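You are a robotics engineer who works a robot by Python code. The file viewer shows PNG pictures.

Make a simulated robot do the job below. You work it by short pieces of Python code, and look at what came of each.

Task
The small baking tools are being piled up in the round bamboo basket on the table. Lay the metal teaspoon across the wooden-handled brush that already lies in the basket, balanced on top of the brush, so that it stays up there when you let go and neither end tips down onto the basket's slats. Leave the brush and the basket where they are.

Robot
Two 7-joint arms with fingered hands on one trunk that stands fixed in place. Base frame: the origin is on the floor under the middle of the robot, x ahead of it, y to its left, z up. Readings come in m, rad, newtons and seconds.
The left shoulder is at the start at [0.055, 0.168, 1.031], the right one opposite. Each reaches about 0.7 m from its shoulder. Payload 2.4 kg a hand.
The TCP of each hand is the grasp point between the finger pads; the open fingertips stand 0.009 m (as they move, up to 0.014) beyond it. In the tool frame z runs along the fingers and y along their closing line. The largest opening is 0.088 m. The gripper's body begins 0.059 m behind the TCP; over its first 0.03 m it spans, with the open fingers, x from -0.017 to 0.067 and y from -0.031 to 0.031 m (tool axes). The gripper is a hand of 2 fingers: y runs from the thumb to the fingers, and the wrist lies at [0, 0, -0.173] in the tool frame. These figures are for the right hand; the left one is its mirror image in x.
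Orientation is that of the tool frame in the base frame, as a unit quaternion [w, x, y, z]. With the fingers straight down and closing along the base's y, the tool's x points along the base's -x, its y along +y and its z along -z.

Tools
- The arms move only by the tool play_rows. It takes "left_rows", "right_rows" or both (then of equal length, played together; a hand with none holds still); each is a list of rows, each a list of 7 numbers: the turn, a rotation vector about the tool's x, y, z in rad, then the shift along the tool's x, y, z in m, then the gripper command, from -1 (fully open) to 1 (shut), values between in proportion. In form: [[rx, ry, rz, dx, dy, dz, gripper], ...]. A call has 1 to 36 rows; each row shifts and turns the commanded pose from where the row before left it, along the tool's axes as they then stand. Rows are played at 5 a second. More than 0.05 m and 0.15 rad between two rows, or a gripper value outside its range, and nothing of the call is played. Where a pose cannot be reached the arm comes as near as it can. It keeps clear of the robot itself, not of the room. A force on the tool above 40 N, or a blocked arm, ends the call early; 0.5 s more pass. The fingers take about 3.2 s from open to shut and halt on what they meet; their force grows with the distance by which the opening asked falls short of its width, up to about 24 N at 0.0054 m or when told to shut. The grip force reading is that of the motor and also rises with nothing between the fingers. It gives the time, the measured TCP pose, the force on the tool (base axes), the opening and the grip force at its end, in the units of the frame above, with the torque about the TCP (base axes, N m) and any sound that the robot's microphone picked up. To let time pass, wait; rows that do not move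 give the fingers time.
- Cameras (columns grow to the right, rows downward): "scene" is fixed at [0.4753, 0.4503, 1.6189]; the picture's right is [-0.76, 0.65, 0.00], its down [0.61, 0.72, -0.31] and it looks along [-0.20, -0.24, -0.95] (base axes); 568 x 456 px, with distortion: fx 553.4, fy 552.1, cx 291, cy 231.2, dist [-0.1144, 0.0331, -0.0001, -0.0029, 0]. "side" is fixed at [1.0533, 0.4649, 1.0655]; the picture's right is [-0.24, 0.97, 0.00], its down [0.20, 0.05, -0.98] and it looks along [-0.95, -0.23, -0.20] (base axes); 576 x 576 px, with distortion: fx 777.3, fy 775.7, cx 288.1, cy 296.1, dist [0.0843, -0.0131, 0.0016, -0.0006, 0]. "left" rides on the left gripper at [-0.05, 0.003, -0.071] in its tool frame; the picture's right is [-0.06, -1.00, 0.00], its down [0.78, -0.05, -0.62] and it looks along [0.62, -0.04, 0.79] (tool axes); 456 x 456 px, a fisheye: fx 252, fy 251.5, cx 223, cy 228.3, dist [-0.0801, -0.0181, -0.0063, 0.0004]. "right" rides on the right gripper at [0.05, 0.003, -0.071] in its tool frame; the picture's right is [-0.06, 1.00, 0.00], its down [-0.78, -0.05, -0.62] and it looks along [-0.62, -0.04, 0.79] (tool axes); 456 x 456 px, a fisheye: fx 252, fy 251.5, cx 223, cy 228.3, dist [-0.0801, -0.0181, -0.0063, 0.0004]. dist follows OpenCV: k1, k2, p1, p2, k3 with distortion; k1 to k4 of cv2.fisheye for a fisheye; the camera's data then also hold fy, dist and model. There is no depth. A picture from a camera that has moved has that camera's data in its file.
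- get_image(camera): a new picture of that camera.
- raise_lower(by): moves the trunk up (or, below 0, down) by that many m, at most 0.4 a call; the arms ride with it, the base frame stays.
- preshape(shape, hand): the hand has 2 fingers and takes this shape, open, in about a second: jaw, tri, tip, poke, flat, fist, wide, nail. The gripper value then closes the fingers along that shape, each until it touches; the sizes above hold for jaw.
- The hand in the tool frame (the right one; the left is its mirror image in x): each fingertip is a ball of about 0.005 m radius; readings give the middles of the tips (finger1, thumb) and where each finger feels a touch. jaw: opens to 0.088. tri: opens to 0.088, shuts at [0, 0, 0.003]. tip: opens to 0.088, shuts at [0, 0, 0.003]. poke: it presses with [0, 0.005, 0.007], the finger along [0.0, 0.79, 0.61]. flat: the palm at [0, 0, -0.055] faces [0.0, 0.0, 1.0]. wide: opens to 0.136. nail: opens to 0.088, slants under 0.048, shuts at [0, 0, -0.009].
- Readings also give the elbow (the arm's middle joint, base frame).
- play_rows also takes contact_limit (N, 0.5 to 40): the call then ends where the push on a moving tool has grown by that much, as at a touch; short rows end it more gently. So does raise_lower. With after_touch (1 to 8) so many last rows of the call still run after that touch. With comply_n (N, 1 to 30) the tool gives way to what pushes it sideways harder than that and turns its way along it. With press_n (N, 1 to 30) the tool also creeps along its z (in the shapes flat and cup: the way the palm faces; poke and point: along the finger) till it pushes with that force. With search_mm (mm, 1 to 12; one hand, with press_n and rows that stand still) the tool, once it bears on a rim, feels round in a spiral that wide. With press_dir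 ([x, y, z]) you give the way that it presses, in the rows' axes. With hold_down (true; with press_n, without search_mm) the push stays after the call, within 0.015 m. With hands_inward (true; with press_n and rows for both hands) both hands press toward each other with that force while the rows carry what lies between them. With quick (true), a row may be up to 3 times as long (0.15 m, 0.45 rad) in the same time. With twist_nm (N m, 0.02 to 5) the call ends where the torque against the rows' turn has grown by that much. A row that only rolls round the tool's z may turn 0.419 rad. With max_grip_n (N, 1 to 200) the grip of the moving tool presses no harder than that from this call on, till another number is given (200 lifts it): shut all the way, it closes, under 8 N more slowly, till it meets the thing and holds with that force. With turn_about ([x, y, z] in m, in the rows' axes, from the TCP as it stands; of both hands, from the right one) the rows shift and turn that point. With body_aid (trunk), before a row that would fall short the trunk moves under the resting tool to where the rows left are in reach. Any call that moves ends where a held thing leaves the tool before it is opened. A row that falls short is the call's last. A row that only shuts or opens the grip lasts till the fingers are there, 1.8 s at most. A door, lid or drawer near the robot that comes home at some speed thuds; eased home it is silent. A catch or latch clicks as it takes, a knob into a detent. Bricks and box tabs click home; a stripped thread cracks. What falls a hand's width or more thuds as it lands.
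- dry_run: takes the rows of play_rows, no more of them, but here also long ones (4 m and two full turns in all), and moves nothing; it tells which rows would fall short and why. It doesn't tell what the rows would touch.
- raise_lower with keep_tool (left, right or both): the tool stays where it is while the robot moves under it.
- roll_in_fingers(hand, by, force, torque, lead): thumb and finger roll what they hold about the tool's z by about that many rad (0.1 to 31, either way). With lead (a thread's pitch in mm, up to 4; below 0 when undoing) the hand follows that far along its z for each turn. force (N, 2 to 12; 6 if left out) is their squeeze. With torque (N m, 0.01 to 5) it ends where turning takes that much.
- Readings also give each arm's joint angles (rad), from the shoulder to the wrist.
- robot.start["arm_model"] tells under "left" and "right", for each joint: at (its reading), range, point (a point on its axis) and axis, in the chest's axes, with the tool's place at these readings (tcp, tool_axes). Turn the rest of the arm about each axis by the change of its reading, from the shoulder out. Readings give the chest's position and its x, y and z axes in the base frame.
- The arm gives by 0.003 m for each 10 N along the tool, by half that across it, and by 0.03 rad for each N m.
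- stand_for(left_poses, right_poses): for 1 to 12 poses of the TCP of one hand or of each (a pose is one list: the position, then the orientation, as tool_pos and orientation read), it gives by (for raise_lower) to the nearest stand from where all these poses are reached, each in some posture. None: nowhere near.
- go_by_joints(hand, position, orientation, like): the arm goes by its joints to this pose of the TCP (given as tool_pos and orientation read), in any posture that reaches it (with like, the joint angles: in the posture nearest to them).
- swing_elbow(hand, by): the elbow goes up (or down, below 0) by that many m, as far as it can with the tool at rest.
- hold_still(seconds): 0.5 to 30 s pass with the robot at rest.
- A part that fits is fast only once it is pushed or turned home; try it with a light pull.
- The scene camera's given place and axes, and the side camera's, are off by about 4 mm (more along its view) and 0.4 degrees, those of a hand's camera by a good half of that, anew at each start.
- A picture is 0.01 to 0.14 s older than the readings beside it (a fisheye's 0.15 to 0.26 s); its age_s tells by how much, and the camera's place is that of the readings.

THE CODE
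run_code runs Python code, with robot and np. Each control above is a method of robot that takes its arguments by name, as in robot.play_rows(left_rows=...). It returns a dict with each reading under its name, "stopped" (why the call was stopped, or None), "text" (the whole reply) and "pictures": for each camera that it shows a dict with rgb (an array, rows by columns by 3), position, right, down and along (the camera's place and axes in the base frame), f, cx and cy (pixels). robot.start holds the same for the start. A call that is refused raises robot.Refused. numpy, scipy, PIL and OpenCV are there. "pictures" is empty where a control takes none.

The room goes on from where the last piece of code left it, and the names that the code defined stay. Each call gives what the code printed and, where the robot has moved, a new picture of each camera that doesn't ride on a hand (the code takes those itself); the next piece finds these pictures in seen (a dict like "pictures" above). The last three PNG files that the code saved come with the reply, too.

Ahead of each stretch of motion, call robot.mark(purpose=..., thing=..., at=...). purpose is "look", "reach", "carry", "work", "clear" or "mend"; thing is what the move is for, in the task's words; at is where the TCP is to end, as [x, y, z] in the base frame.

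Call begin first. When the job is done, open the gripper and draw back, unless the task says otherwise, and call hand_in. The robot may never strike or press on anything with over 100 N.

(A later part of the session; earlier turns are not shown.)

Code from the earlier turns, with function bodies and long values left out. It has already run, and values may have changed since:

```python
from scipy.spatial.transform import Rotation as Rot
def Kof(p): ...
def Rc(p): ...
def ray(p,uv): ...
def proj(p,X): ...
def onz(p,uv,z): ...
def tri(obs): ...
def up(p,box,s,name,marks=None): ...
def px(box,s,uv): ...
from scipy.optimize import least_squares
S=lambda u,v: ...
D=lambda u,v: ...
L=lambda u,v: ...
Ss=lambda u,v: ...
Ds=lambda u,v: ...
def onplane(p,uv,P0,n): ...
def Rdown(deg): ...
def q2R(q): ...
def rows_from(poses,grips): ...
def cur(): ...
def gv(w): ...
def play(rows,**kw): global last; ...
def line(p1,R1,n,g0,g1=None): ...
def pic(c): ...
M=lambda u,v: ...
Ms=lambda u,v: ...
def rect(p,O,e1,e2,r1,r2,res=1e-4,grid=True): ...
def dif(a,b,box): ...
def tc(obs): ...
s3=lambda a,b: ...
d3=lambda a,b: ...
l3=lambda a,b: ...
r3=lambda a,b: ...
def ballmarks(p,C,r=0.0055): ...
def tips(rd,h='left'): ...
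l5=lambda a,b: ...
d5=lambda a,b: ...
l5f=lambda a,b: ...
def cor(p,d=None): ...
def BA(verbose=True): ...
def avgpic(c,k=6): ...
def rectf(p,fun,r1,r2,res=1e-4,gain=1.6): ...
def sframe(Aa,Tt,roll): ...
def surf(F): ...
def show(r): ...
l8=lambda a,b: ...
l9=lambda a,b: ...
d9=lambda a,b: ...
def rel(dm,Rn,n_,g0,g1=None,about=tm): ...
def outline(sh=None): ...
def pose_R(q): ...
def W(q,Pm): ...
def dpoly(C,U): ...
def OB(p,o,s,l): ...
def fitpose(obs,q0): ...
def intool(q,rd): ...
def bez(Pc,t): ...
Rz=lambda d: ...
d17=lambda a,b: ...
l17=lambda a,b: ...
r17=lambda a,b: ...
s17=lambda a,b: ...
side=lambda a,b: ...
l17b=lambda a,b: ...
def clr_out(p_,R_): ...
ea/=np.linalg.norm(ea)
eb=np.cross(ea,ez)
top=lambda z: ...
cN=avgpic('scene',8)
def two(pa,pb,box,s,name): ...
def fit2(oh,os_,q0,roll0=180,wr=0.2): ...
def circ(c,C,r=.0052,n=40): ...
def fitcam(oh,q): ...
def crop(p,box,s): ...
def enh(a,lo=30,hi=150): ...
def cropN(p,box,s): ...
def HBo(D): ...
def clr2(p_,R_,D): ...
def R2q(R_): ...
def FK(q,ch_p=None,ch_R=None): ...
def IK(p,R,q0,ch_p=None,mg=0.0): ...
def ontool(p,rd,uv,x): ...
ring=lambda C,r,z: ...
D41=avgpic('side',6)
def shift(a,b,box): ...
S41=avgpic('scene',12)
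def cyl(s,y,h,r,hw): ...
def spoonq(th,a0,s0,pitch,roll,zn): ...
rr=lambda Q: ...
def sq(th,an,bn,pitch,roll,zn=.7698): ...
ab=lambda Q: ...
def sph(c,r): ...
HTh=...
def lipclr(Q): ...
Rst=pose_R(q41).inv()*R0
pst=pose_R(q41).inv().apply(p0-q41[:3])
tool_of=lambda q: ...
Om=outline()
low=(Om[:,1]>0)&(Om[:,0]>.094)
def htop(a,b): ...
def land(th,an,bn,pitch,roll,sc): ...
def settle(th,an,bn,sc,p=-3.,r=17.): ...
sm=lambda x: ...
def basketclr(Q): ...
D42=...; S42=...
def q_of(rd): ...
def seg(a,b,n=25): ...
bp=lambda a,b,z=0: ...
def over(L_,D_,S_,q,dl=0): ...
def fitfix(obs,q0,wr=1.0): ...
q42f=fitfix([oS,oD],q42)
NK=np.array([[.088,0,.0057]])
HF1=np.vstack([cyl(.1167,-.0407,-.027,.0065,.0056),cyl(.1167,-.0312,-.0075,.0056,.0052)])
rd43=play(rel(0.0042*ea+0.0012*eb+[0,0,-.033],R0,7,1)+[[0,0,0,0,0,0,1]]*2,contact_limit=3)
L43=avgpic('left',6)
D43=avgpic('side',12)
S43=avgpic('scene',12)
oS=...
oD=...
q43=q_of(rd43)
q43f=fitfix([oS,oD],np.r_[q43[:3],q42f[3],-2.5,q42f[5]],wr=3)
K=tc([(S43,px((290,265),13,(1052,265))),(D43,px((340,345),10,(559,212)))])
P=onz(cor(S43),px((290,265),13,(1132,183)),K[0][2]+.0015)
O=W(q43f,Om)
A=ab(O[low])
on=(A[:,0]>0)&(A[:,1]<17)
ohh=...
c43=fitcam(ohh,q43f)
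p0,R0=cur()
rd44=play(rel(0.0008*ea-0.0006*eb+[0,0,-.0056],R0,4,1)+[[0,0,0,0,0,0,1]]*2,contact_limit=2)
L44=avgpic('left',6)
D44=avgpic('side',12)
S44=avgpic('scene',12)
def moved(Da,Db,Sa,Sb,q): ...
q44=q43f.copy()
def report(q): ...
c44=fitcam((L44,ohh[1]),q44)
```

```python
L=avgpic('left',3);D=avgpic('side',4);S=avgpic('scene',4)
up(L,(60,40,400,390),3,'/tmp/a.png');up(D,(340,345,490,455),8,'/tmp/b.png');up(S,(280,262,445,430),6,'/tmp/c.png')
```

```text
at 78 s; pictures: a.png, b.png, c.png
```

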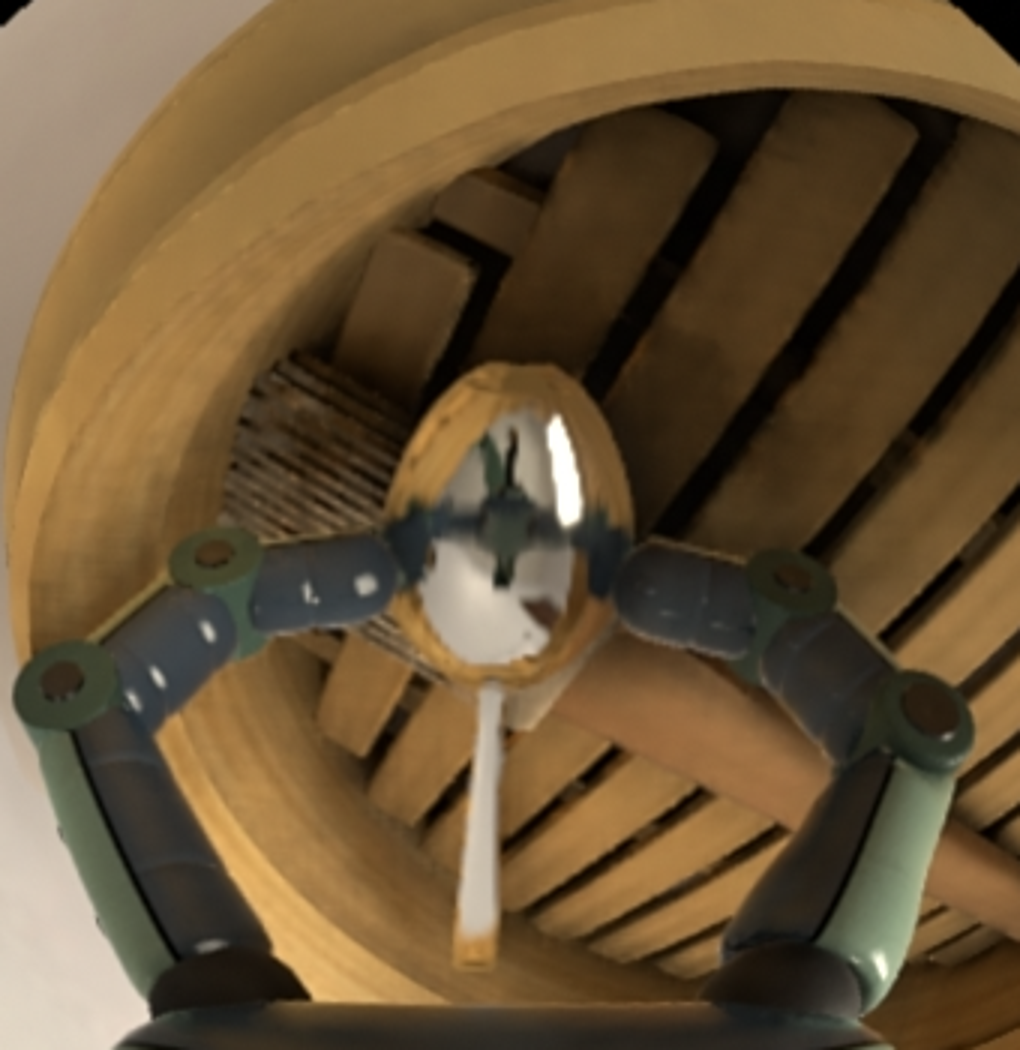

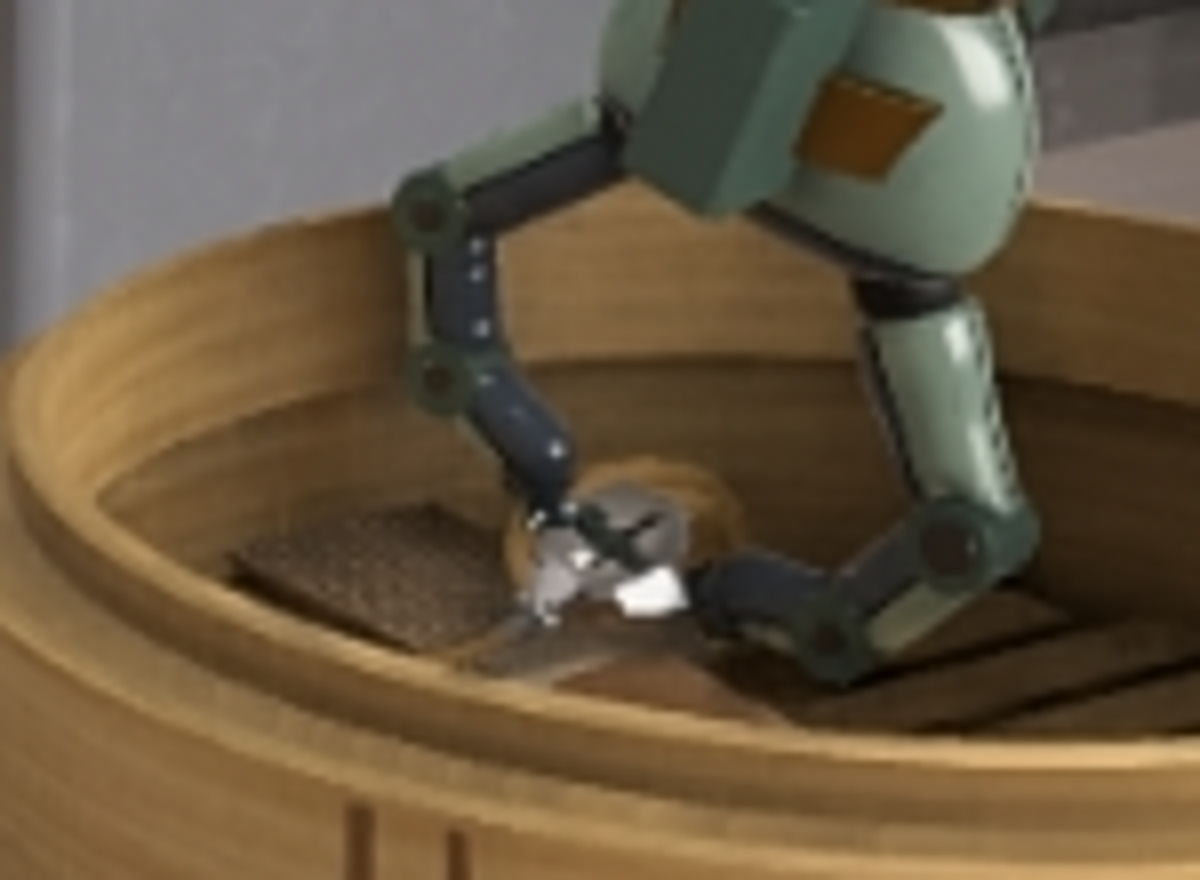

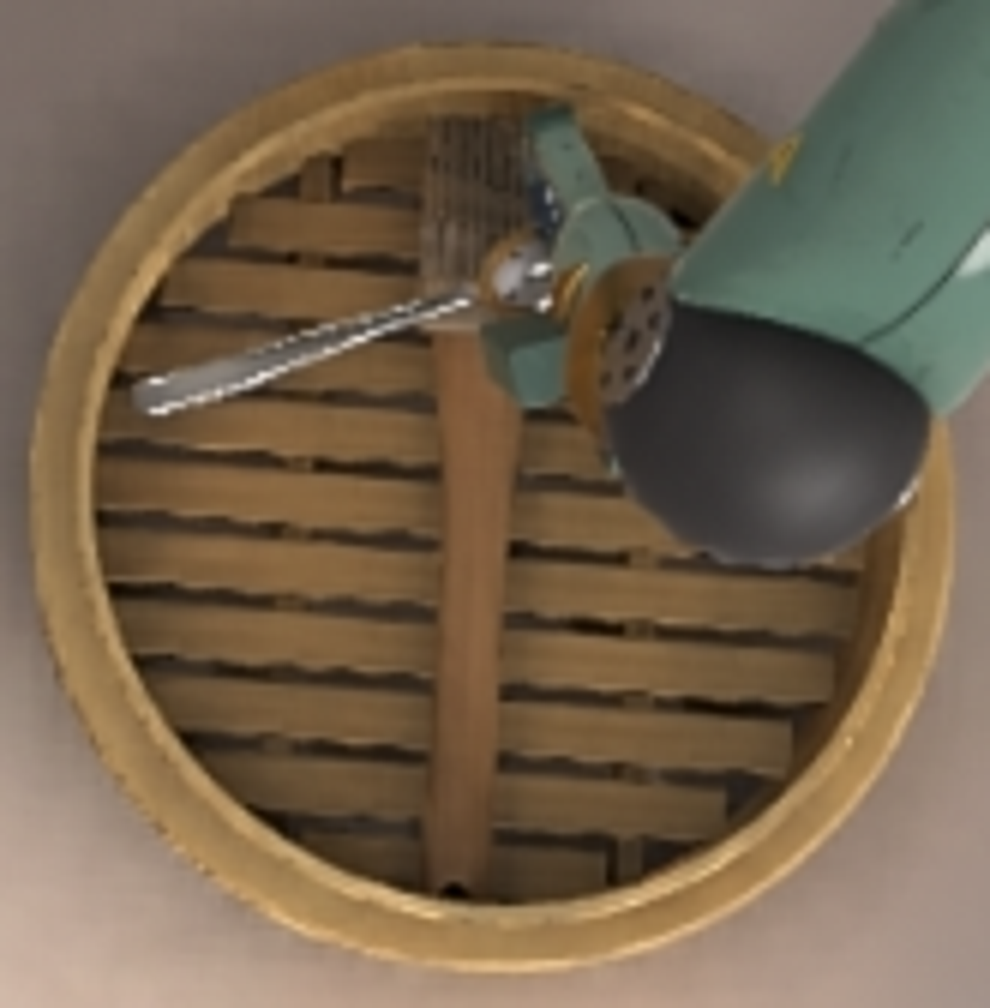

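```python
p0,R0=cur()
robot.mark(purpose='clear',thing='metal teaspoon',at=(p0-ea*0.0006+np.array([0,0,-.0005])).tolist())
d=R0.inv().apply(-ea*0.0006+np.array([0,0,-.0005]))
rows=[[0,0,0,*d.tolist(),1.0],[0,0,0,0,0,0,gv(.031)],[0,0,0,0,0,0,gv(.031)],[0,0,0,0,0,0,gv(.031)]]
r=play(rows)
L45=avgpic('left',3);D45=avgpic('side',4);S45=avgpic('scene',4)
up(L45,(60,40,400,390),3,'/tmp/a.png');up(D45,(340,345,490,455),8,'/tmp/b.png');up(S45,(280,262,445,430),6,'/tmp/c.png')
```

```text
time_s: 79.6
left_tool_pos: [0.275, 0.4143, 0.77]
left_orientation: [0.175, 0.961, -0.211, -0.034]
left_contact_force: [-0.4, 0.9, -0.8]
left_mean force: [0.04, 0.3, -0.22]
left_torque: [-0.01, 0.03, 0.02]
left_gripper_width: 0.0304
left_grip_force: 0.0
left_fingertips: [[0.0, 0.0206, -0.0087], [0.0, -0.0205, -0.0092]]
left_joint angles: [-0.049, 2.14, -0.567, 1.719, -0.595, 1.033, 0.698]
left joints allow a turn about the tool's z of: [4.014, -2.967]
at 80 s; pictures: scene, side, a.png, b.png, c.png
```

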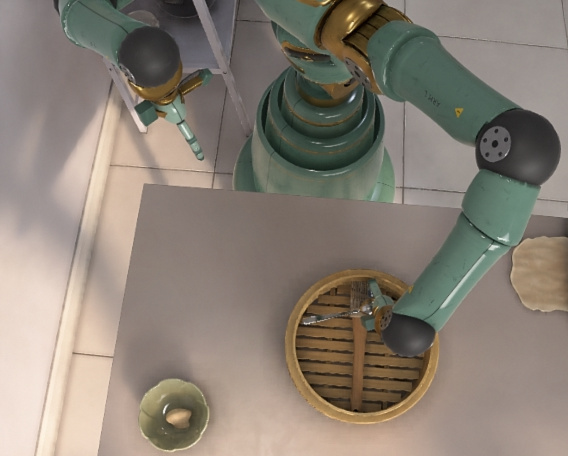

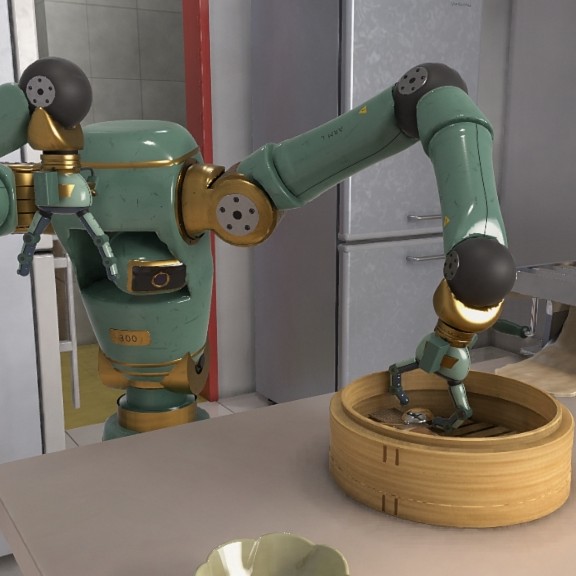

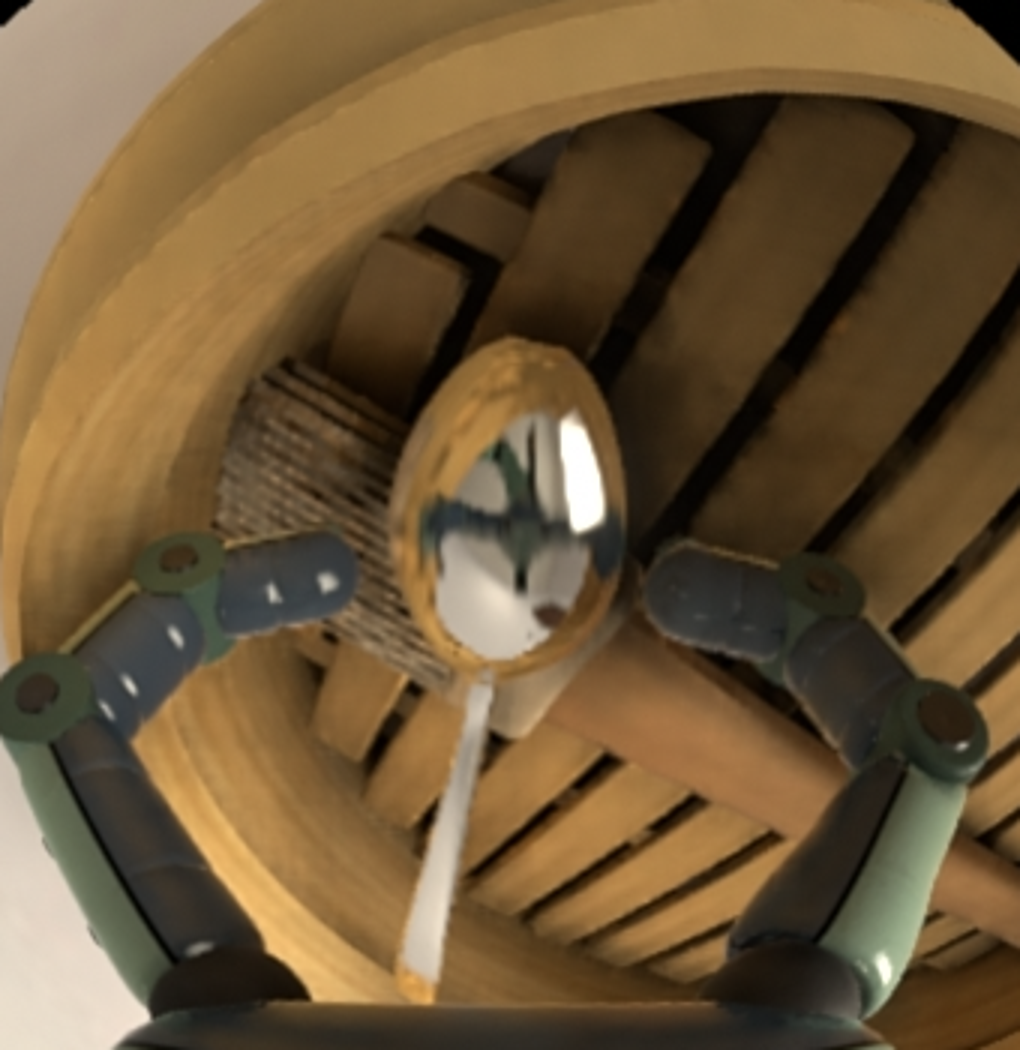

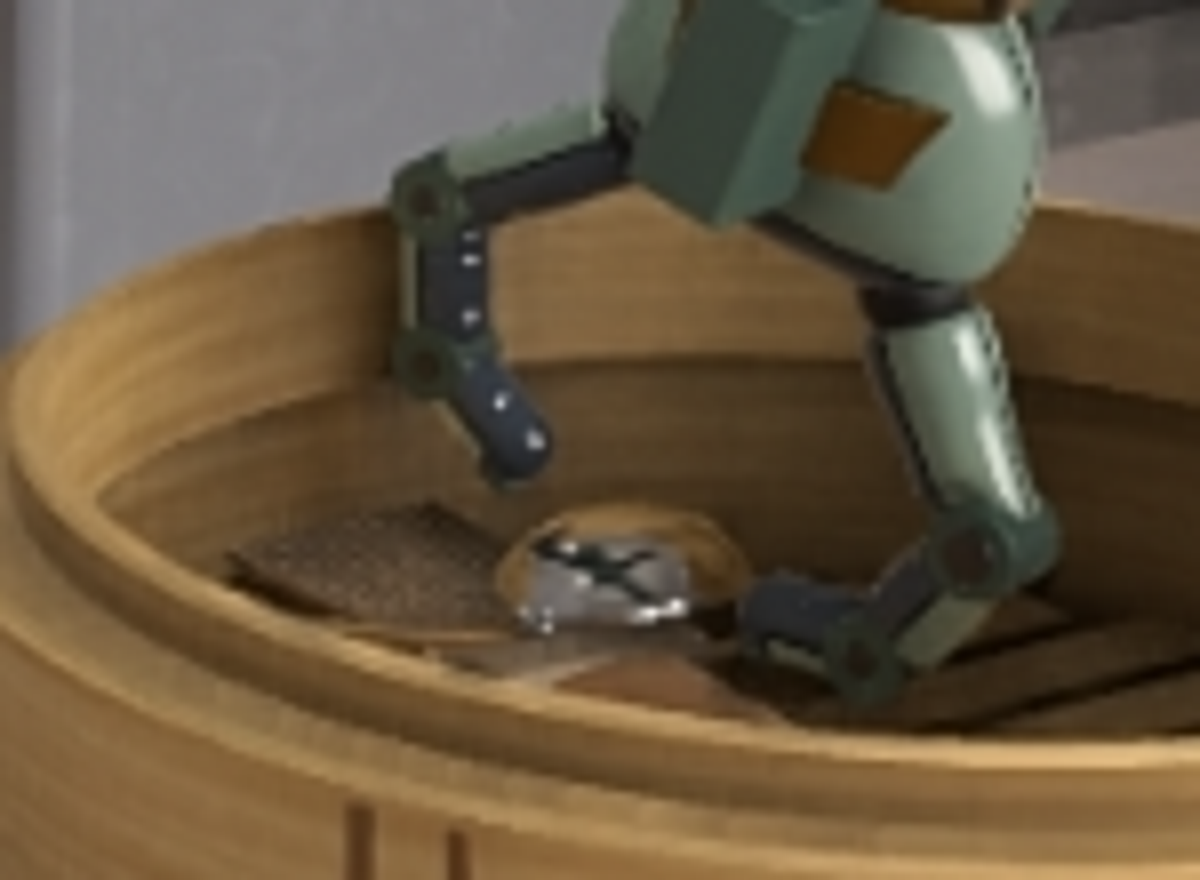

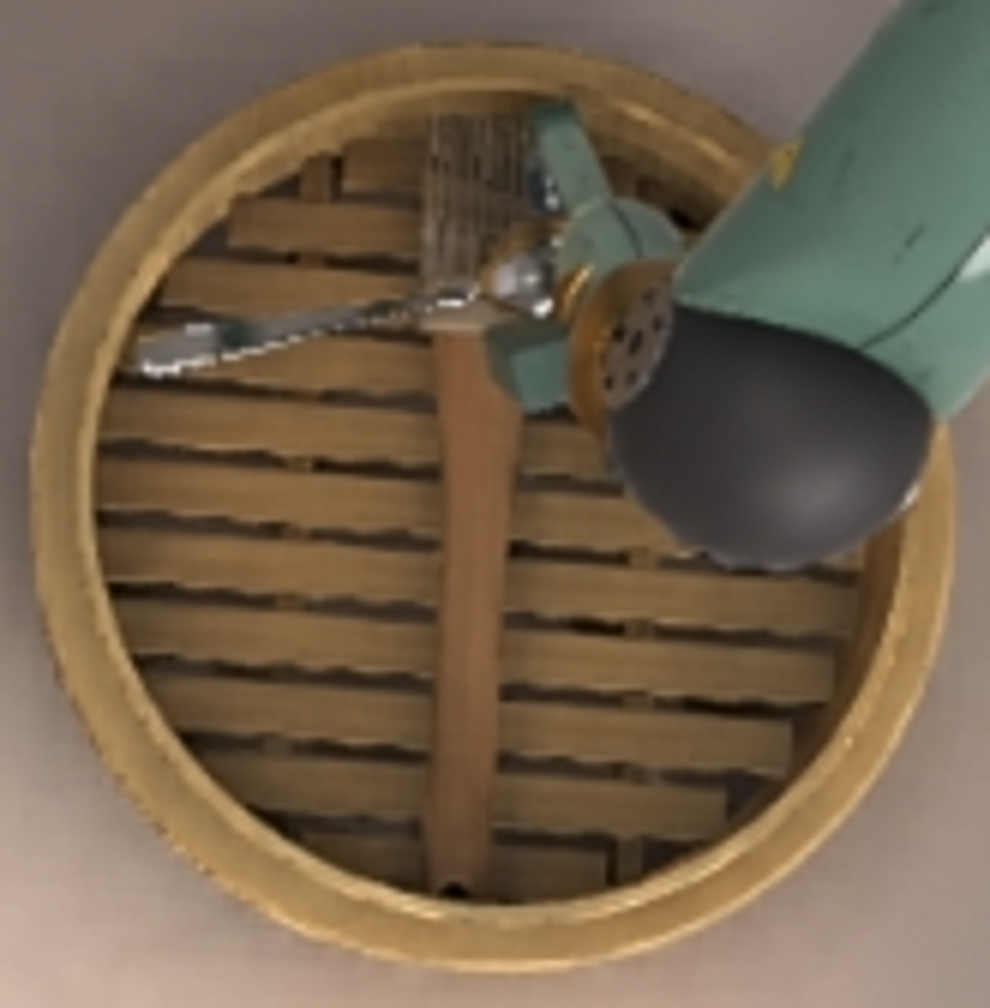

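```python
print(q44); print(NK)
up(L45,(160,300,260,400),10,'/tmp/a.png');up(D45,(365,400,445,445),14,'/tmp/b.png');up(S45,(288,295,378,345),13,'/tmp/c.png')
```

```text
[  0.3841   0.3685   0.7801 156.6411  -2.4919 201.7419]
[[0.088  0.     0.0057]]
at 80 s; pictures: a.png, b.png, c.png
```

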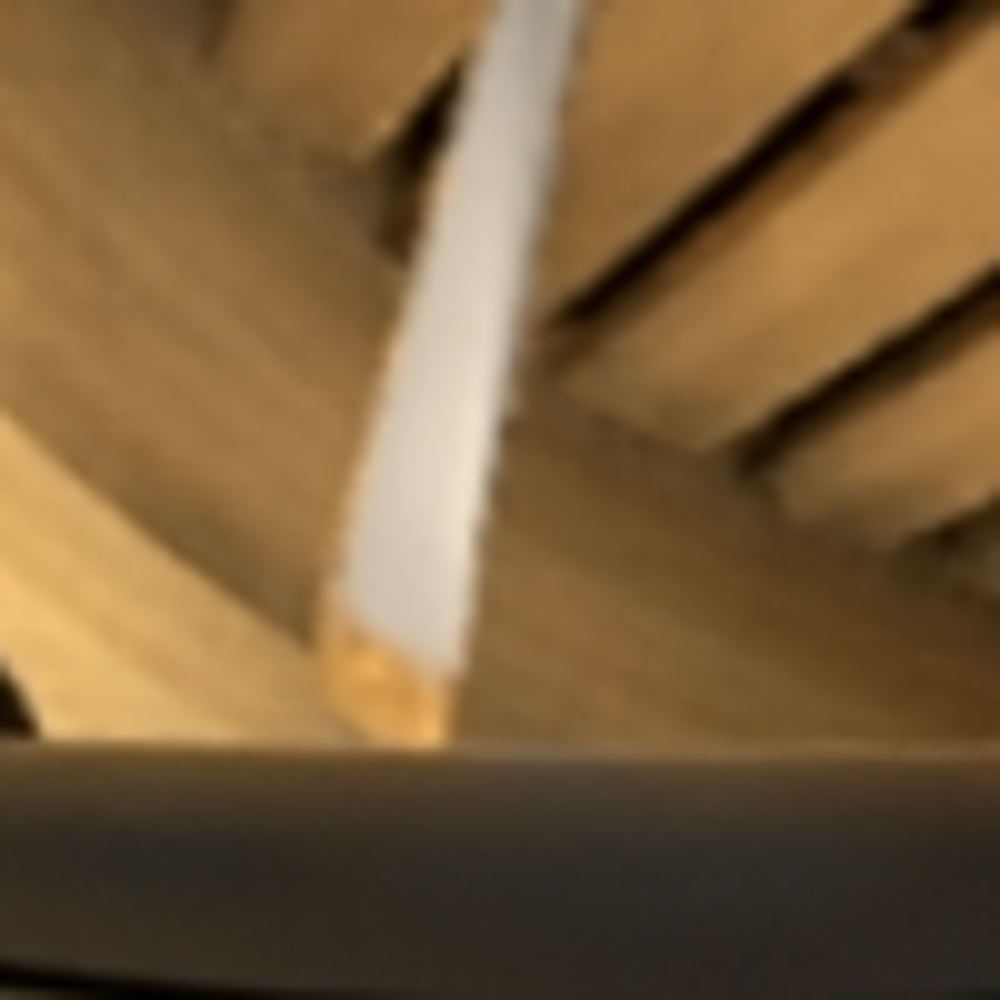

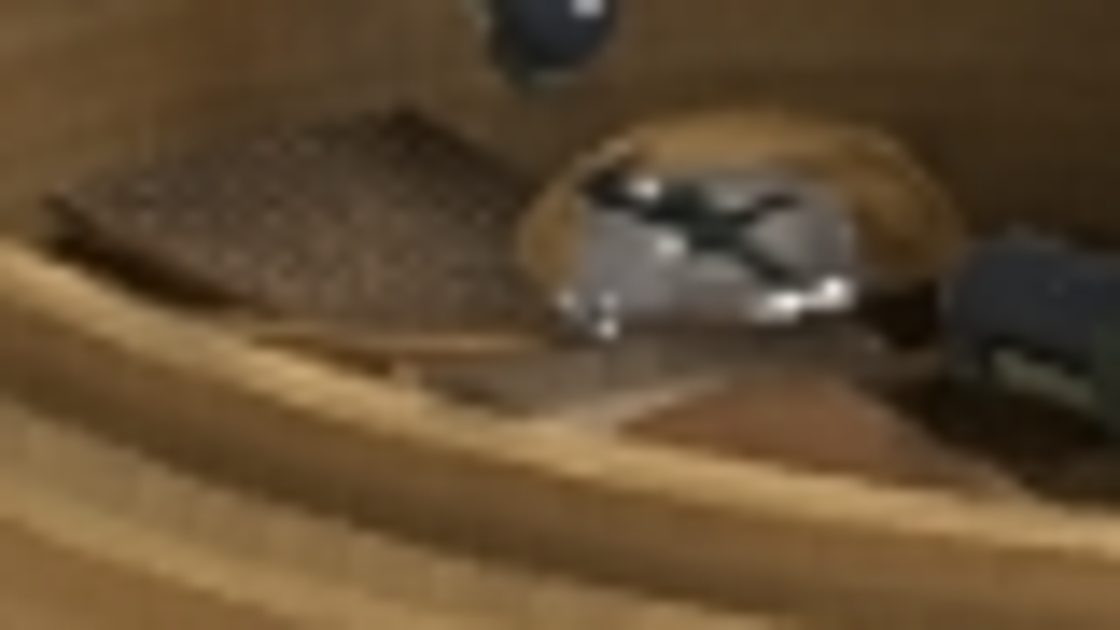

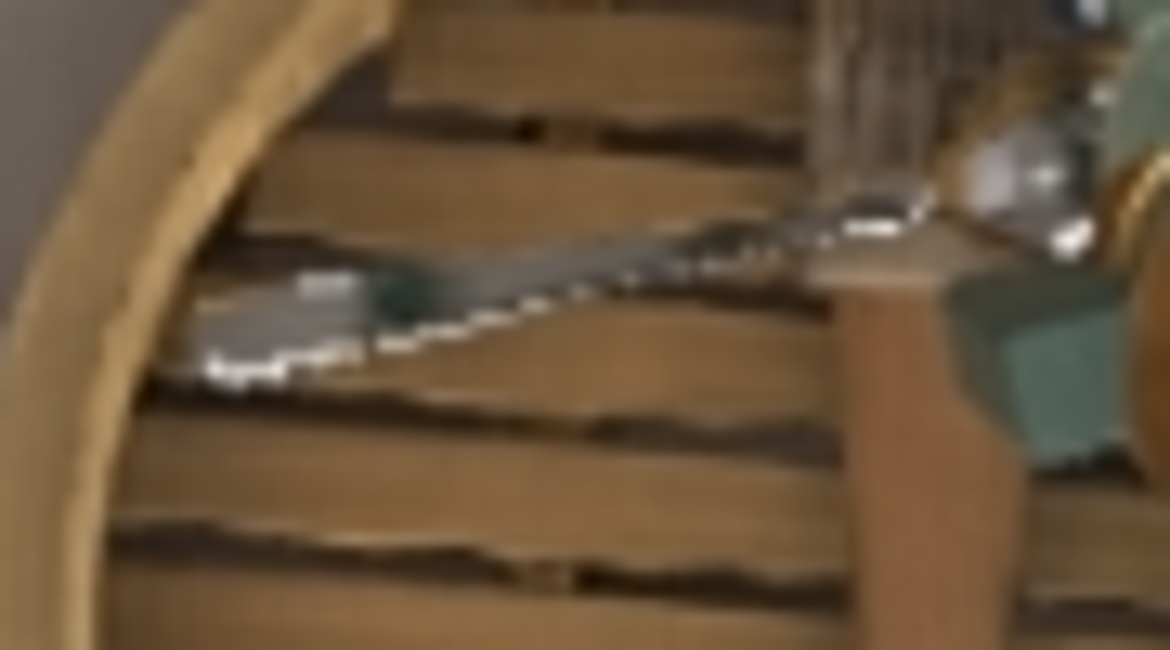

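```python
oh=OB(L45,(60,40),3,[(515,337),(560,347),(590,380),(612,430),(625,490),(626,545),(612,600),(580,645),(535,674),(455,660),(420,620),(397,570),(390,515),(402,455),(430,398),(470,355)])
oh2=OB(L45,(160,300),10,[(495,20),(578,20),(430,200),(548,200),(375,400),(508,400),(322,600),(472,600),(315,670),(450,725)])
oh=(L45,np.vstack([oh[1],oh2[1]]))
oS=OB(S45,(288,295),13,[(165,355),(200,318),(320,272),(500,258),(700,225),(240,388),(400,352),(580,298),(750,260),(945,160),(985,85),(1050,48),(1000,235),(1060,258)])
q0=q44.copy();q0[3]-=4;q0[4]=-9;q0[5]=180;q0[:3]=0;q0[:3]=W(q44,NK)[0]-W(q0,NK)[0]
q45,dl=fit2(oh,oS,q0)
O=W(q45,Om);print('neck',ab(W(q45,NK)),'rmax handle',rr(O[Om[:,0]<.03]).max(),'rmax bowl',rr(O[Om[:,0]>.09]).max(),'end z',O[0,2],'tip z',O[np.argmax(Om[:,0]),2])
over(L45,D45,S45,q45,dl)
```

```text
[  0.3784   0.3624   0.793  153.1387 -10.5074 177.8751  -0.0012  -0.       0.0004] 1.12
neck [[ 8.5681 -9.7416  2.3983]] rmax handle 0.09478670422472149 rmax bowl 0.08303299085568194 end z 0.7937783710448527 tip z 0.7678470781865965
at 80 s; pictures: a.png, b.png, c.png
```

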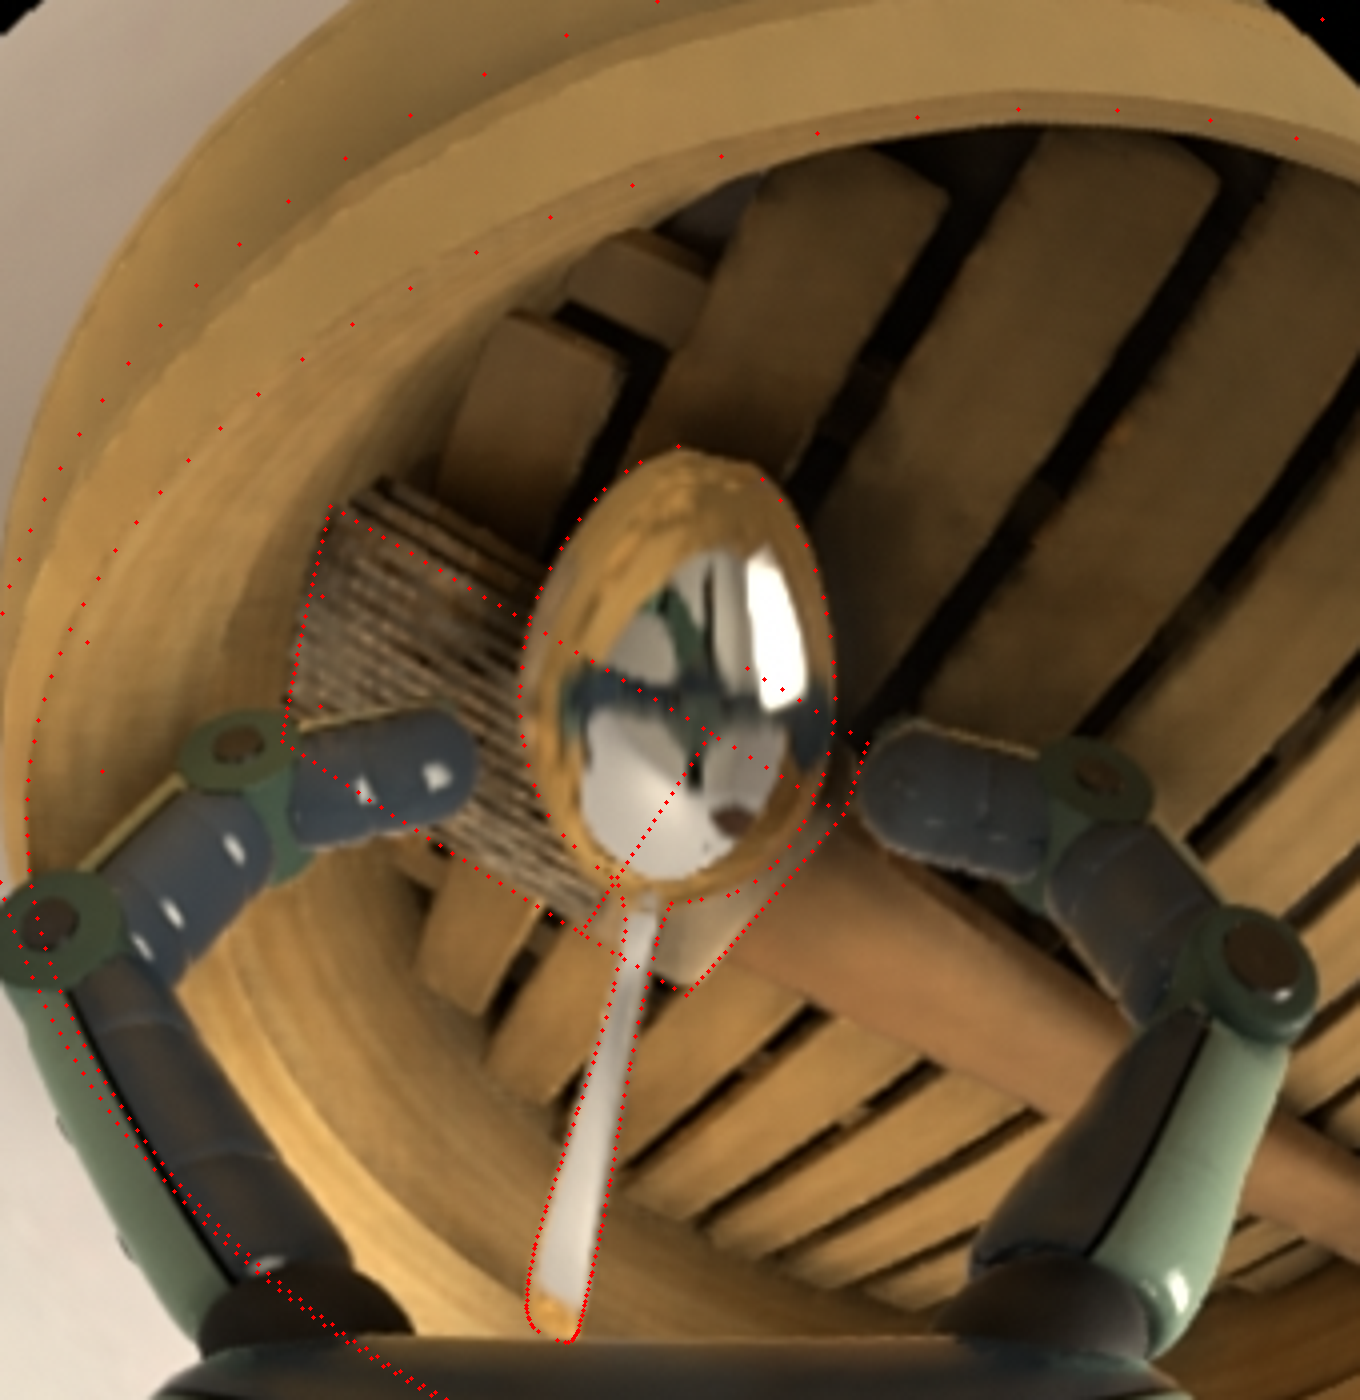

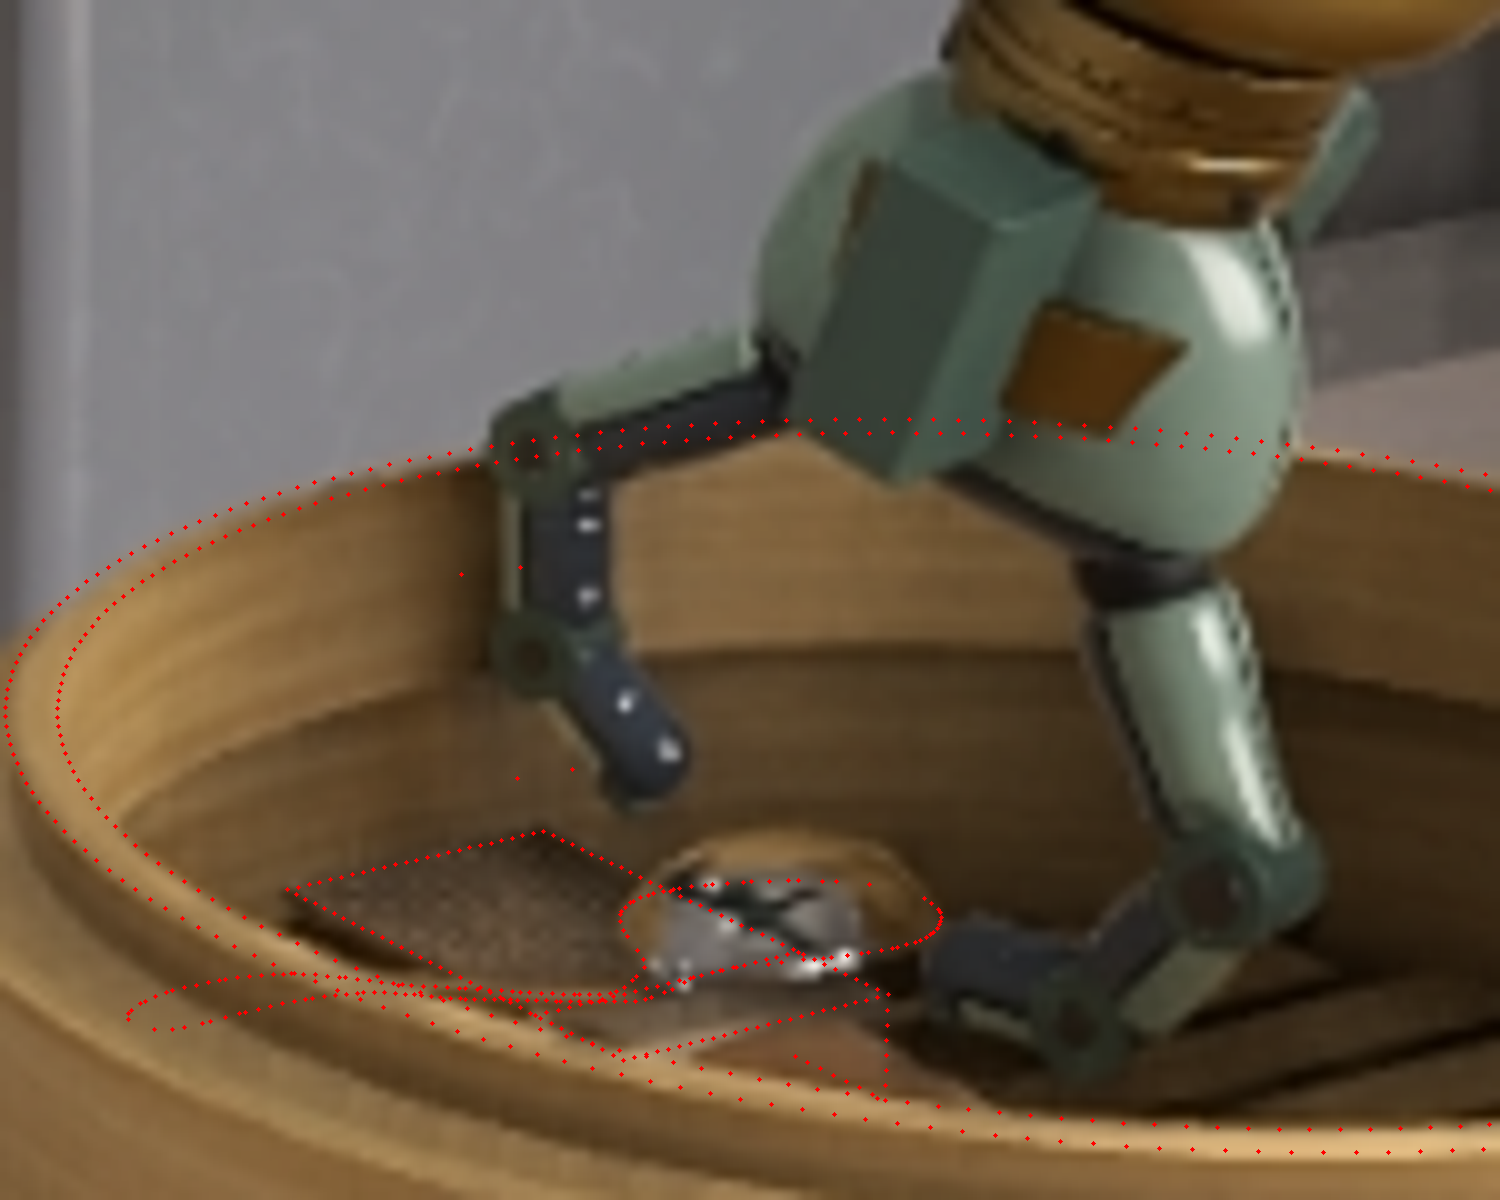

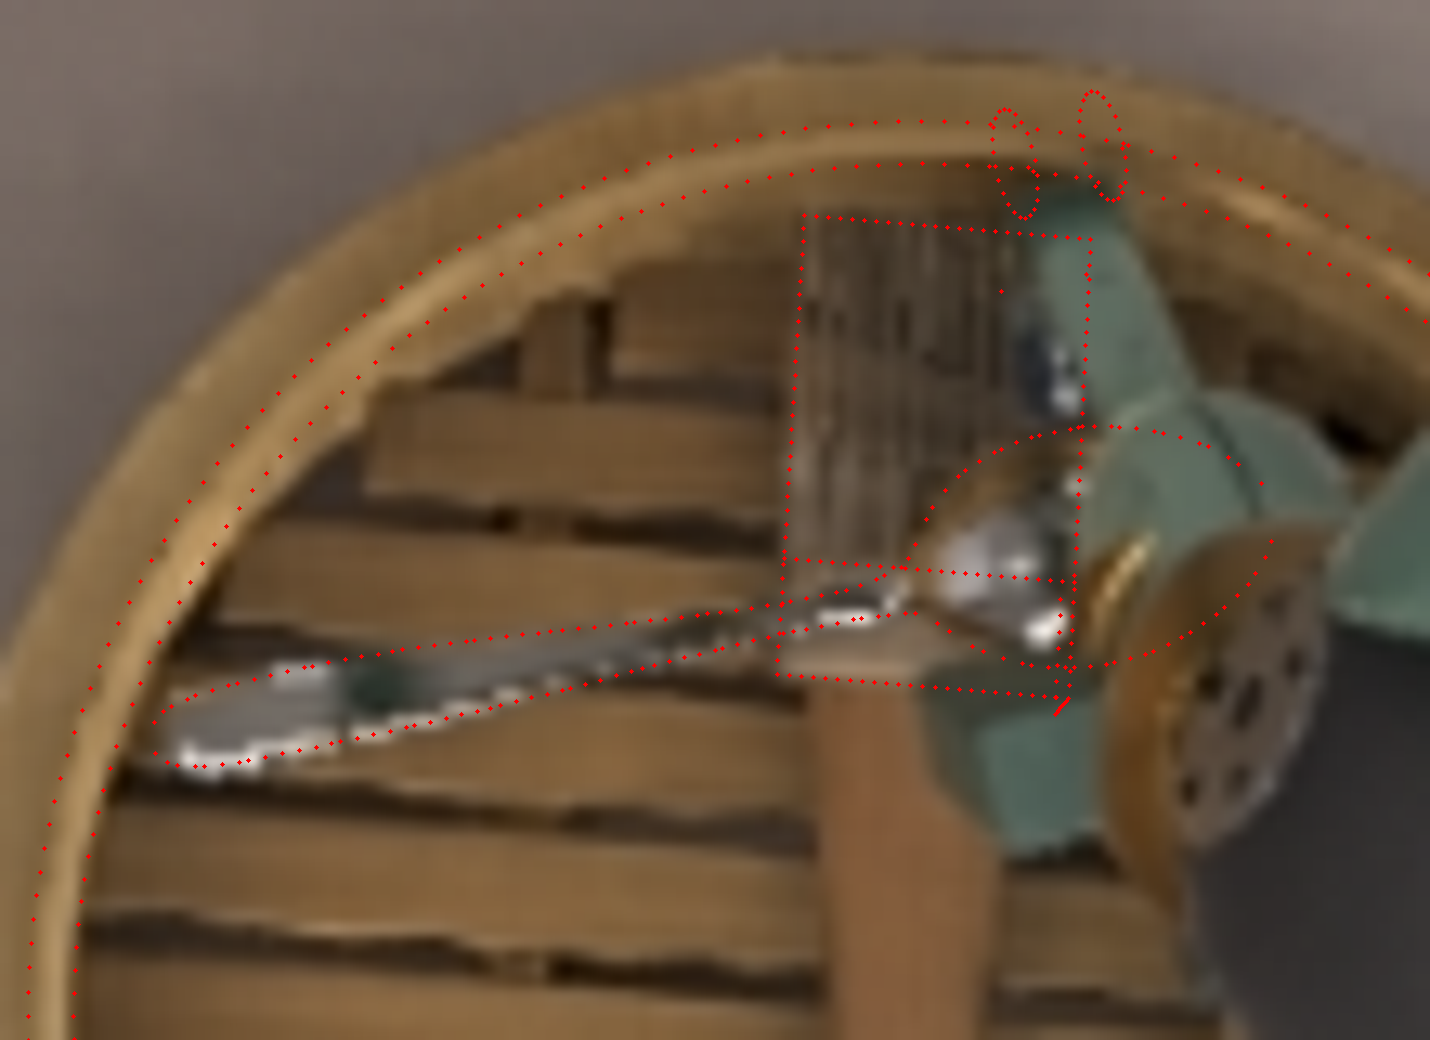

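```python
p0,R0=cur();print(p0,L45['position'],dl)
pT=p0+dl
th=pT+R0.apply([0,-.0205,-.0092]);f1=pT+R0.apply([0,.0206,-.0087])
print('thumb ab',ab(th[None]),'f1',ab(f1[None]))
Rs=pose_R(q45);print('thumb in spoon',Rs.inv().apply(th-q45[:3])*1000,'f1',Rs.inv().apply(f1-q45[:3])*1000)
O=W(q45,Om);dd=np.linalg.norm(O-th,axis=1);i=dd.argmin();print('nearest rim',Om[i],ab(O[i][None]),dd[i])
print('held: tool in spoon',pst,Rst.as_euler('ZYX',degrees=True))
for y in (-.0168,.0168): print(' tip in spoon when held',(pst+Rst.apply([0,y,-.009]))*1000)
j=np.argmin(abs(Om[:,0]-.117));print(Om[j])
print('tool y in ab',R0.apply([0,1,0])@ea,R0.apply([0,1,0])@eb,R0.apply([0,1,0])[2])
C=W(q45,np.array([[.091,0,.005]]))[0]
for dy in (0,3,5,7,9):
    O2=C+Rot.from_euler('z',dy,degrees=True).apply(O-C)
    print(dy,'gap end %.1f'%((.097-rr(O2[Om[:,0]<.03]).max())*1000),'bowl r %.1f'%(rr(O2[Om[:,0]>.09]).max()*1000),'cross angle',90-(q45[3]+dy-np.degrees(np.arctan2(eb[1],eb[0]))))
print(shift(S41,S45,(330,370,400,430)),shift(S41,S45,(280,335,330,400)),shift(S41,S45,(345,355,375,415)))
c=cor(L45);c['position']=c['position']+dl
up(L45,(220,170,340,290),9,'/tmp/a.png',proj(c,np.vstack([th,O[i]])));up(D45,(395,390,465,445),16,'/tmp/b.png',proj(cor(D45),np.vstack([th,f1,O[i]])));up(D44,(395,390,465,445),16,'/tmp/c.png')
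```

```text
[0.275  0.4143 0.77  ] [0.2391 0.4554 0.8377] [-0.0012 -0.      0.0004]
thumb ab [[-1.2661 27.4965  2.7889]] f1 [[34.9307 13.9057 16.7369]]
thumb in spoon [119.5558  21.3999   0.2398] f1 [115.681  -16.7146 -14.6509]
nearest rim [0.1191 0.0142 0.0005] [[ 5.3416 24.701   2.3288]] 0.0071894077347774005
held: tool in spoon [ 0.1165 -0.0013  0.0035] [-179.6401   -2.5601    1.1602]
 tip in spoon when held [116.017   15.3183  -5.8616]
 tip in spoon when held [116.2584 -18.274   -5.182 ]
[0.1171 0.0143 0.0006]
tool y in ab 0.8767426369974017 -0.32907402141139624 0.35076008453496266
0 gap end 2.2 bowl r 83.0 cross angle 71.42701788652238
3 gap end 4.8 bowl r 84.5 cross angle 68.42701788652238
5 gap end 6.6 bowl r 85.5 cross angle 66.42701788652238
7 gap end 8.4 bowl r 86.4 cross angle 64.42701788652238
9 gap end 10.2 bowl r 87.3 cross angle 62.42701788652238
[-0.02  0.03  1.  ] [-0.16 -0.07  0.74] [-0.07 -0.03  0.99]
at 80 s; pictures: a.png, b.png, c.png
```

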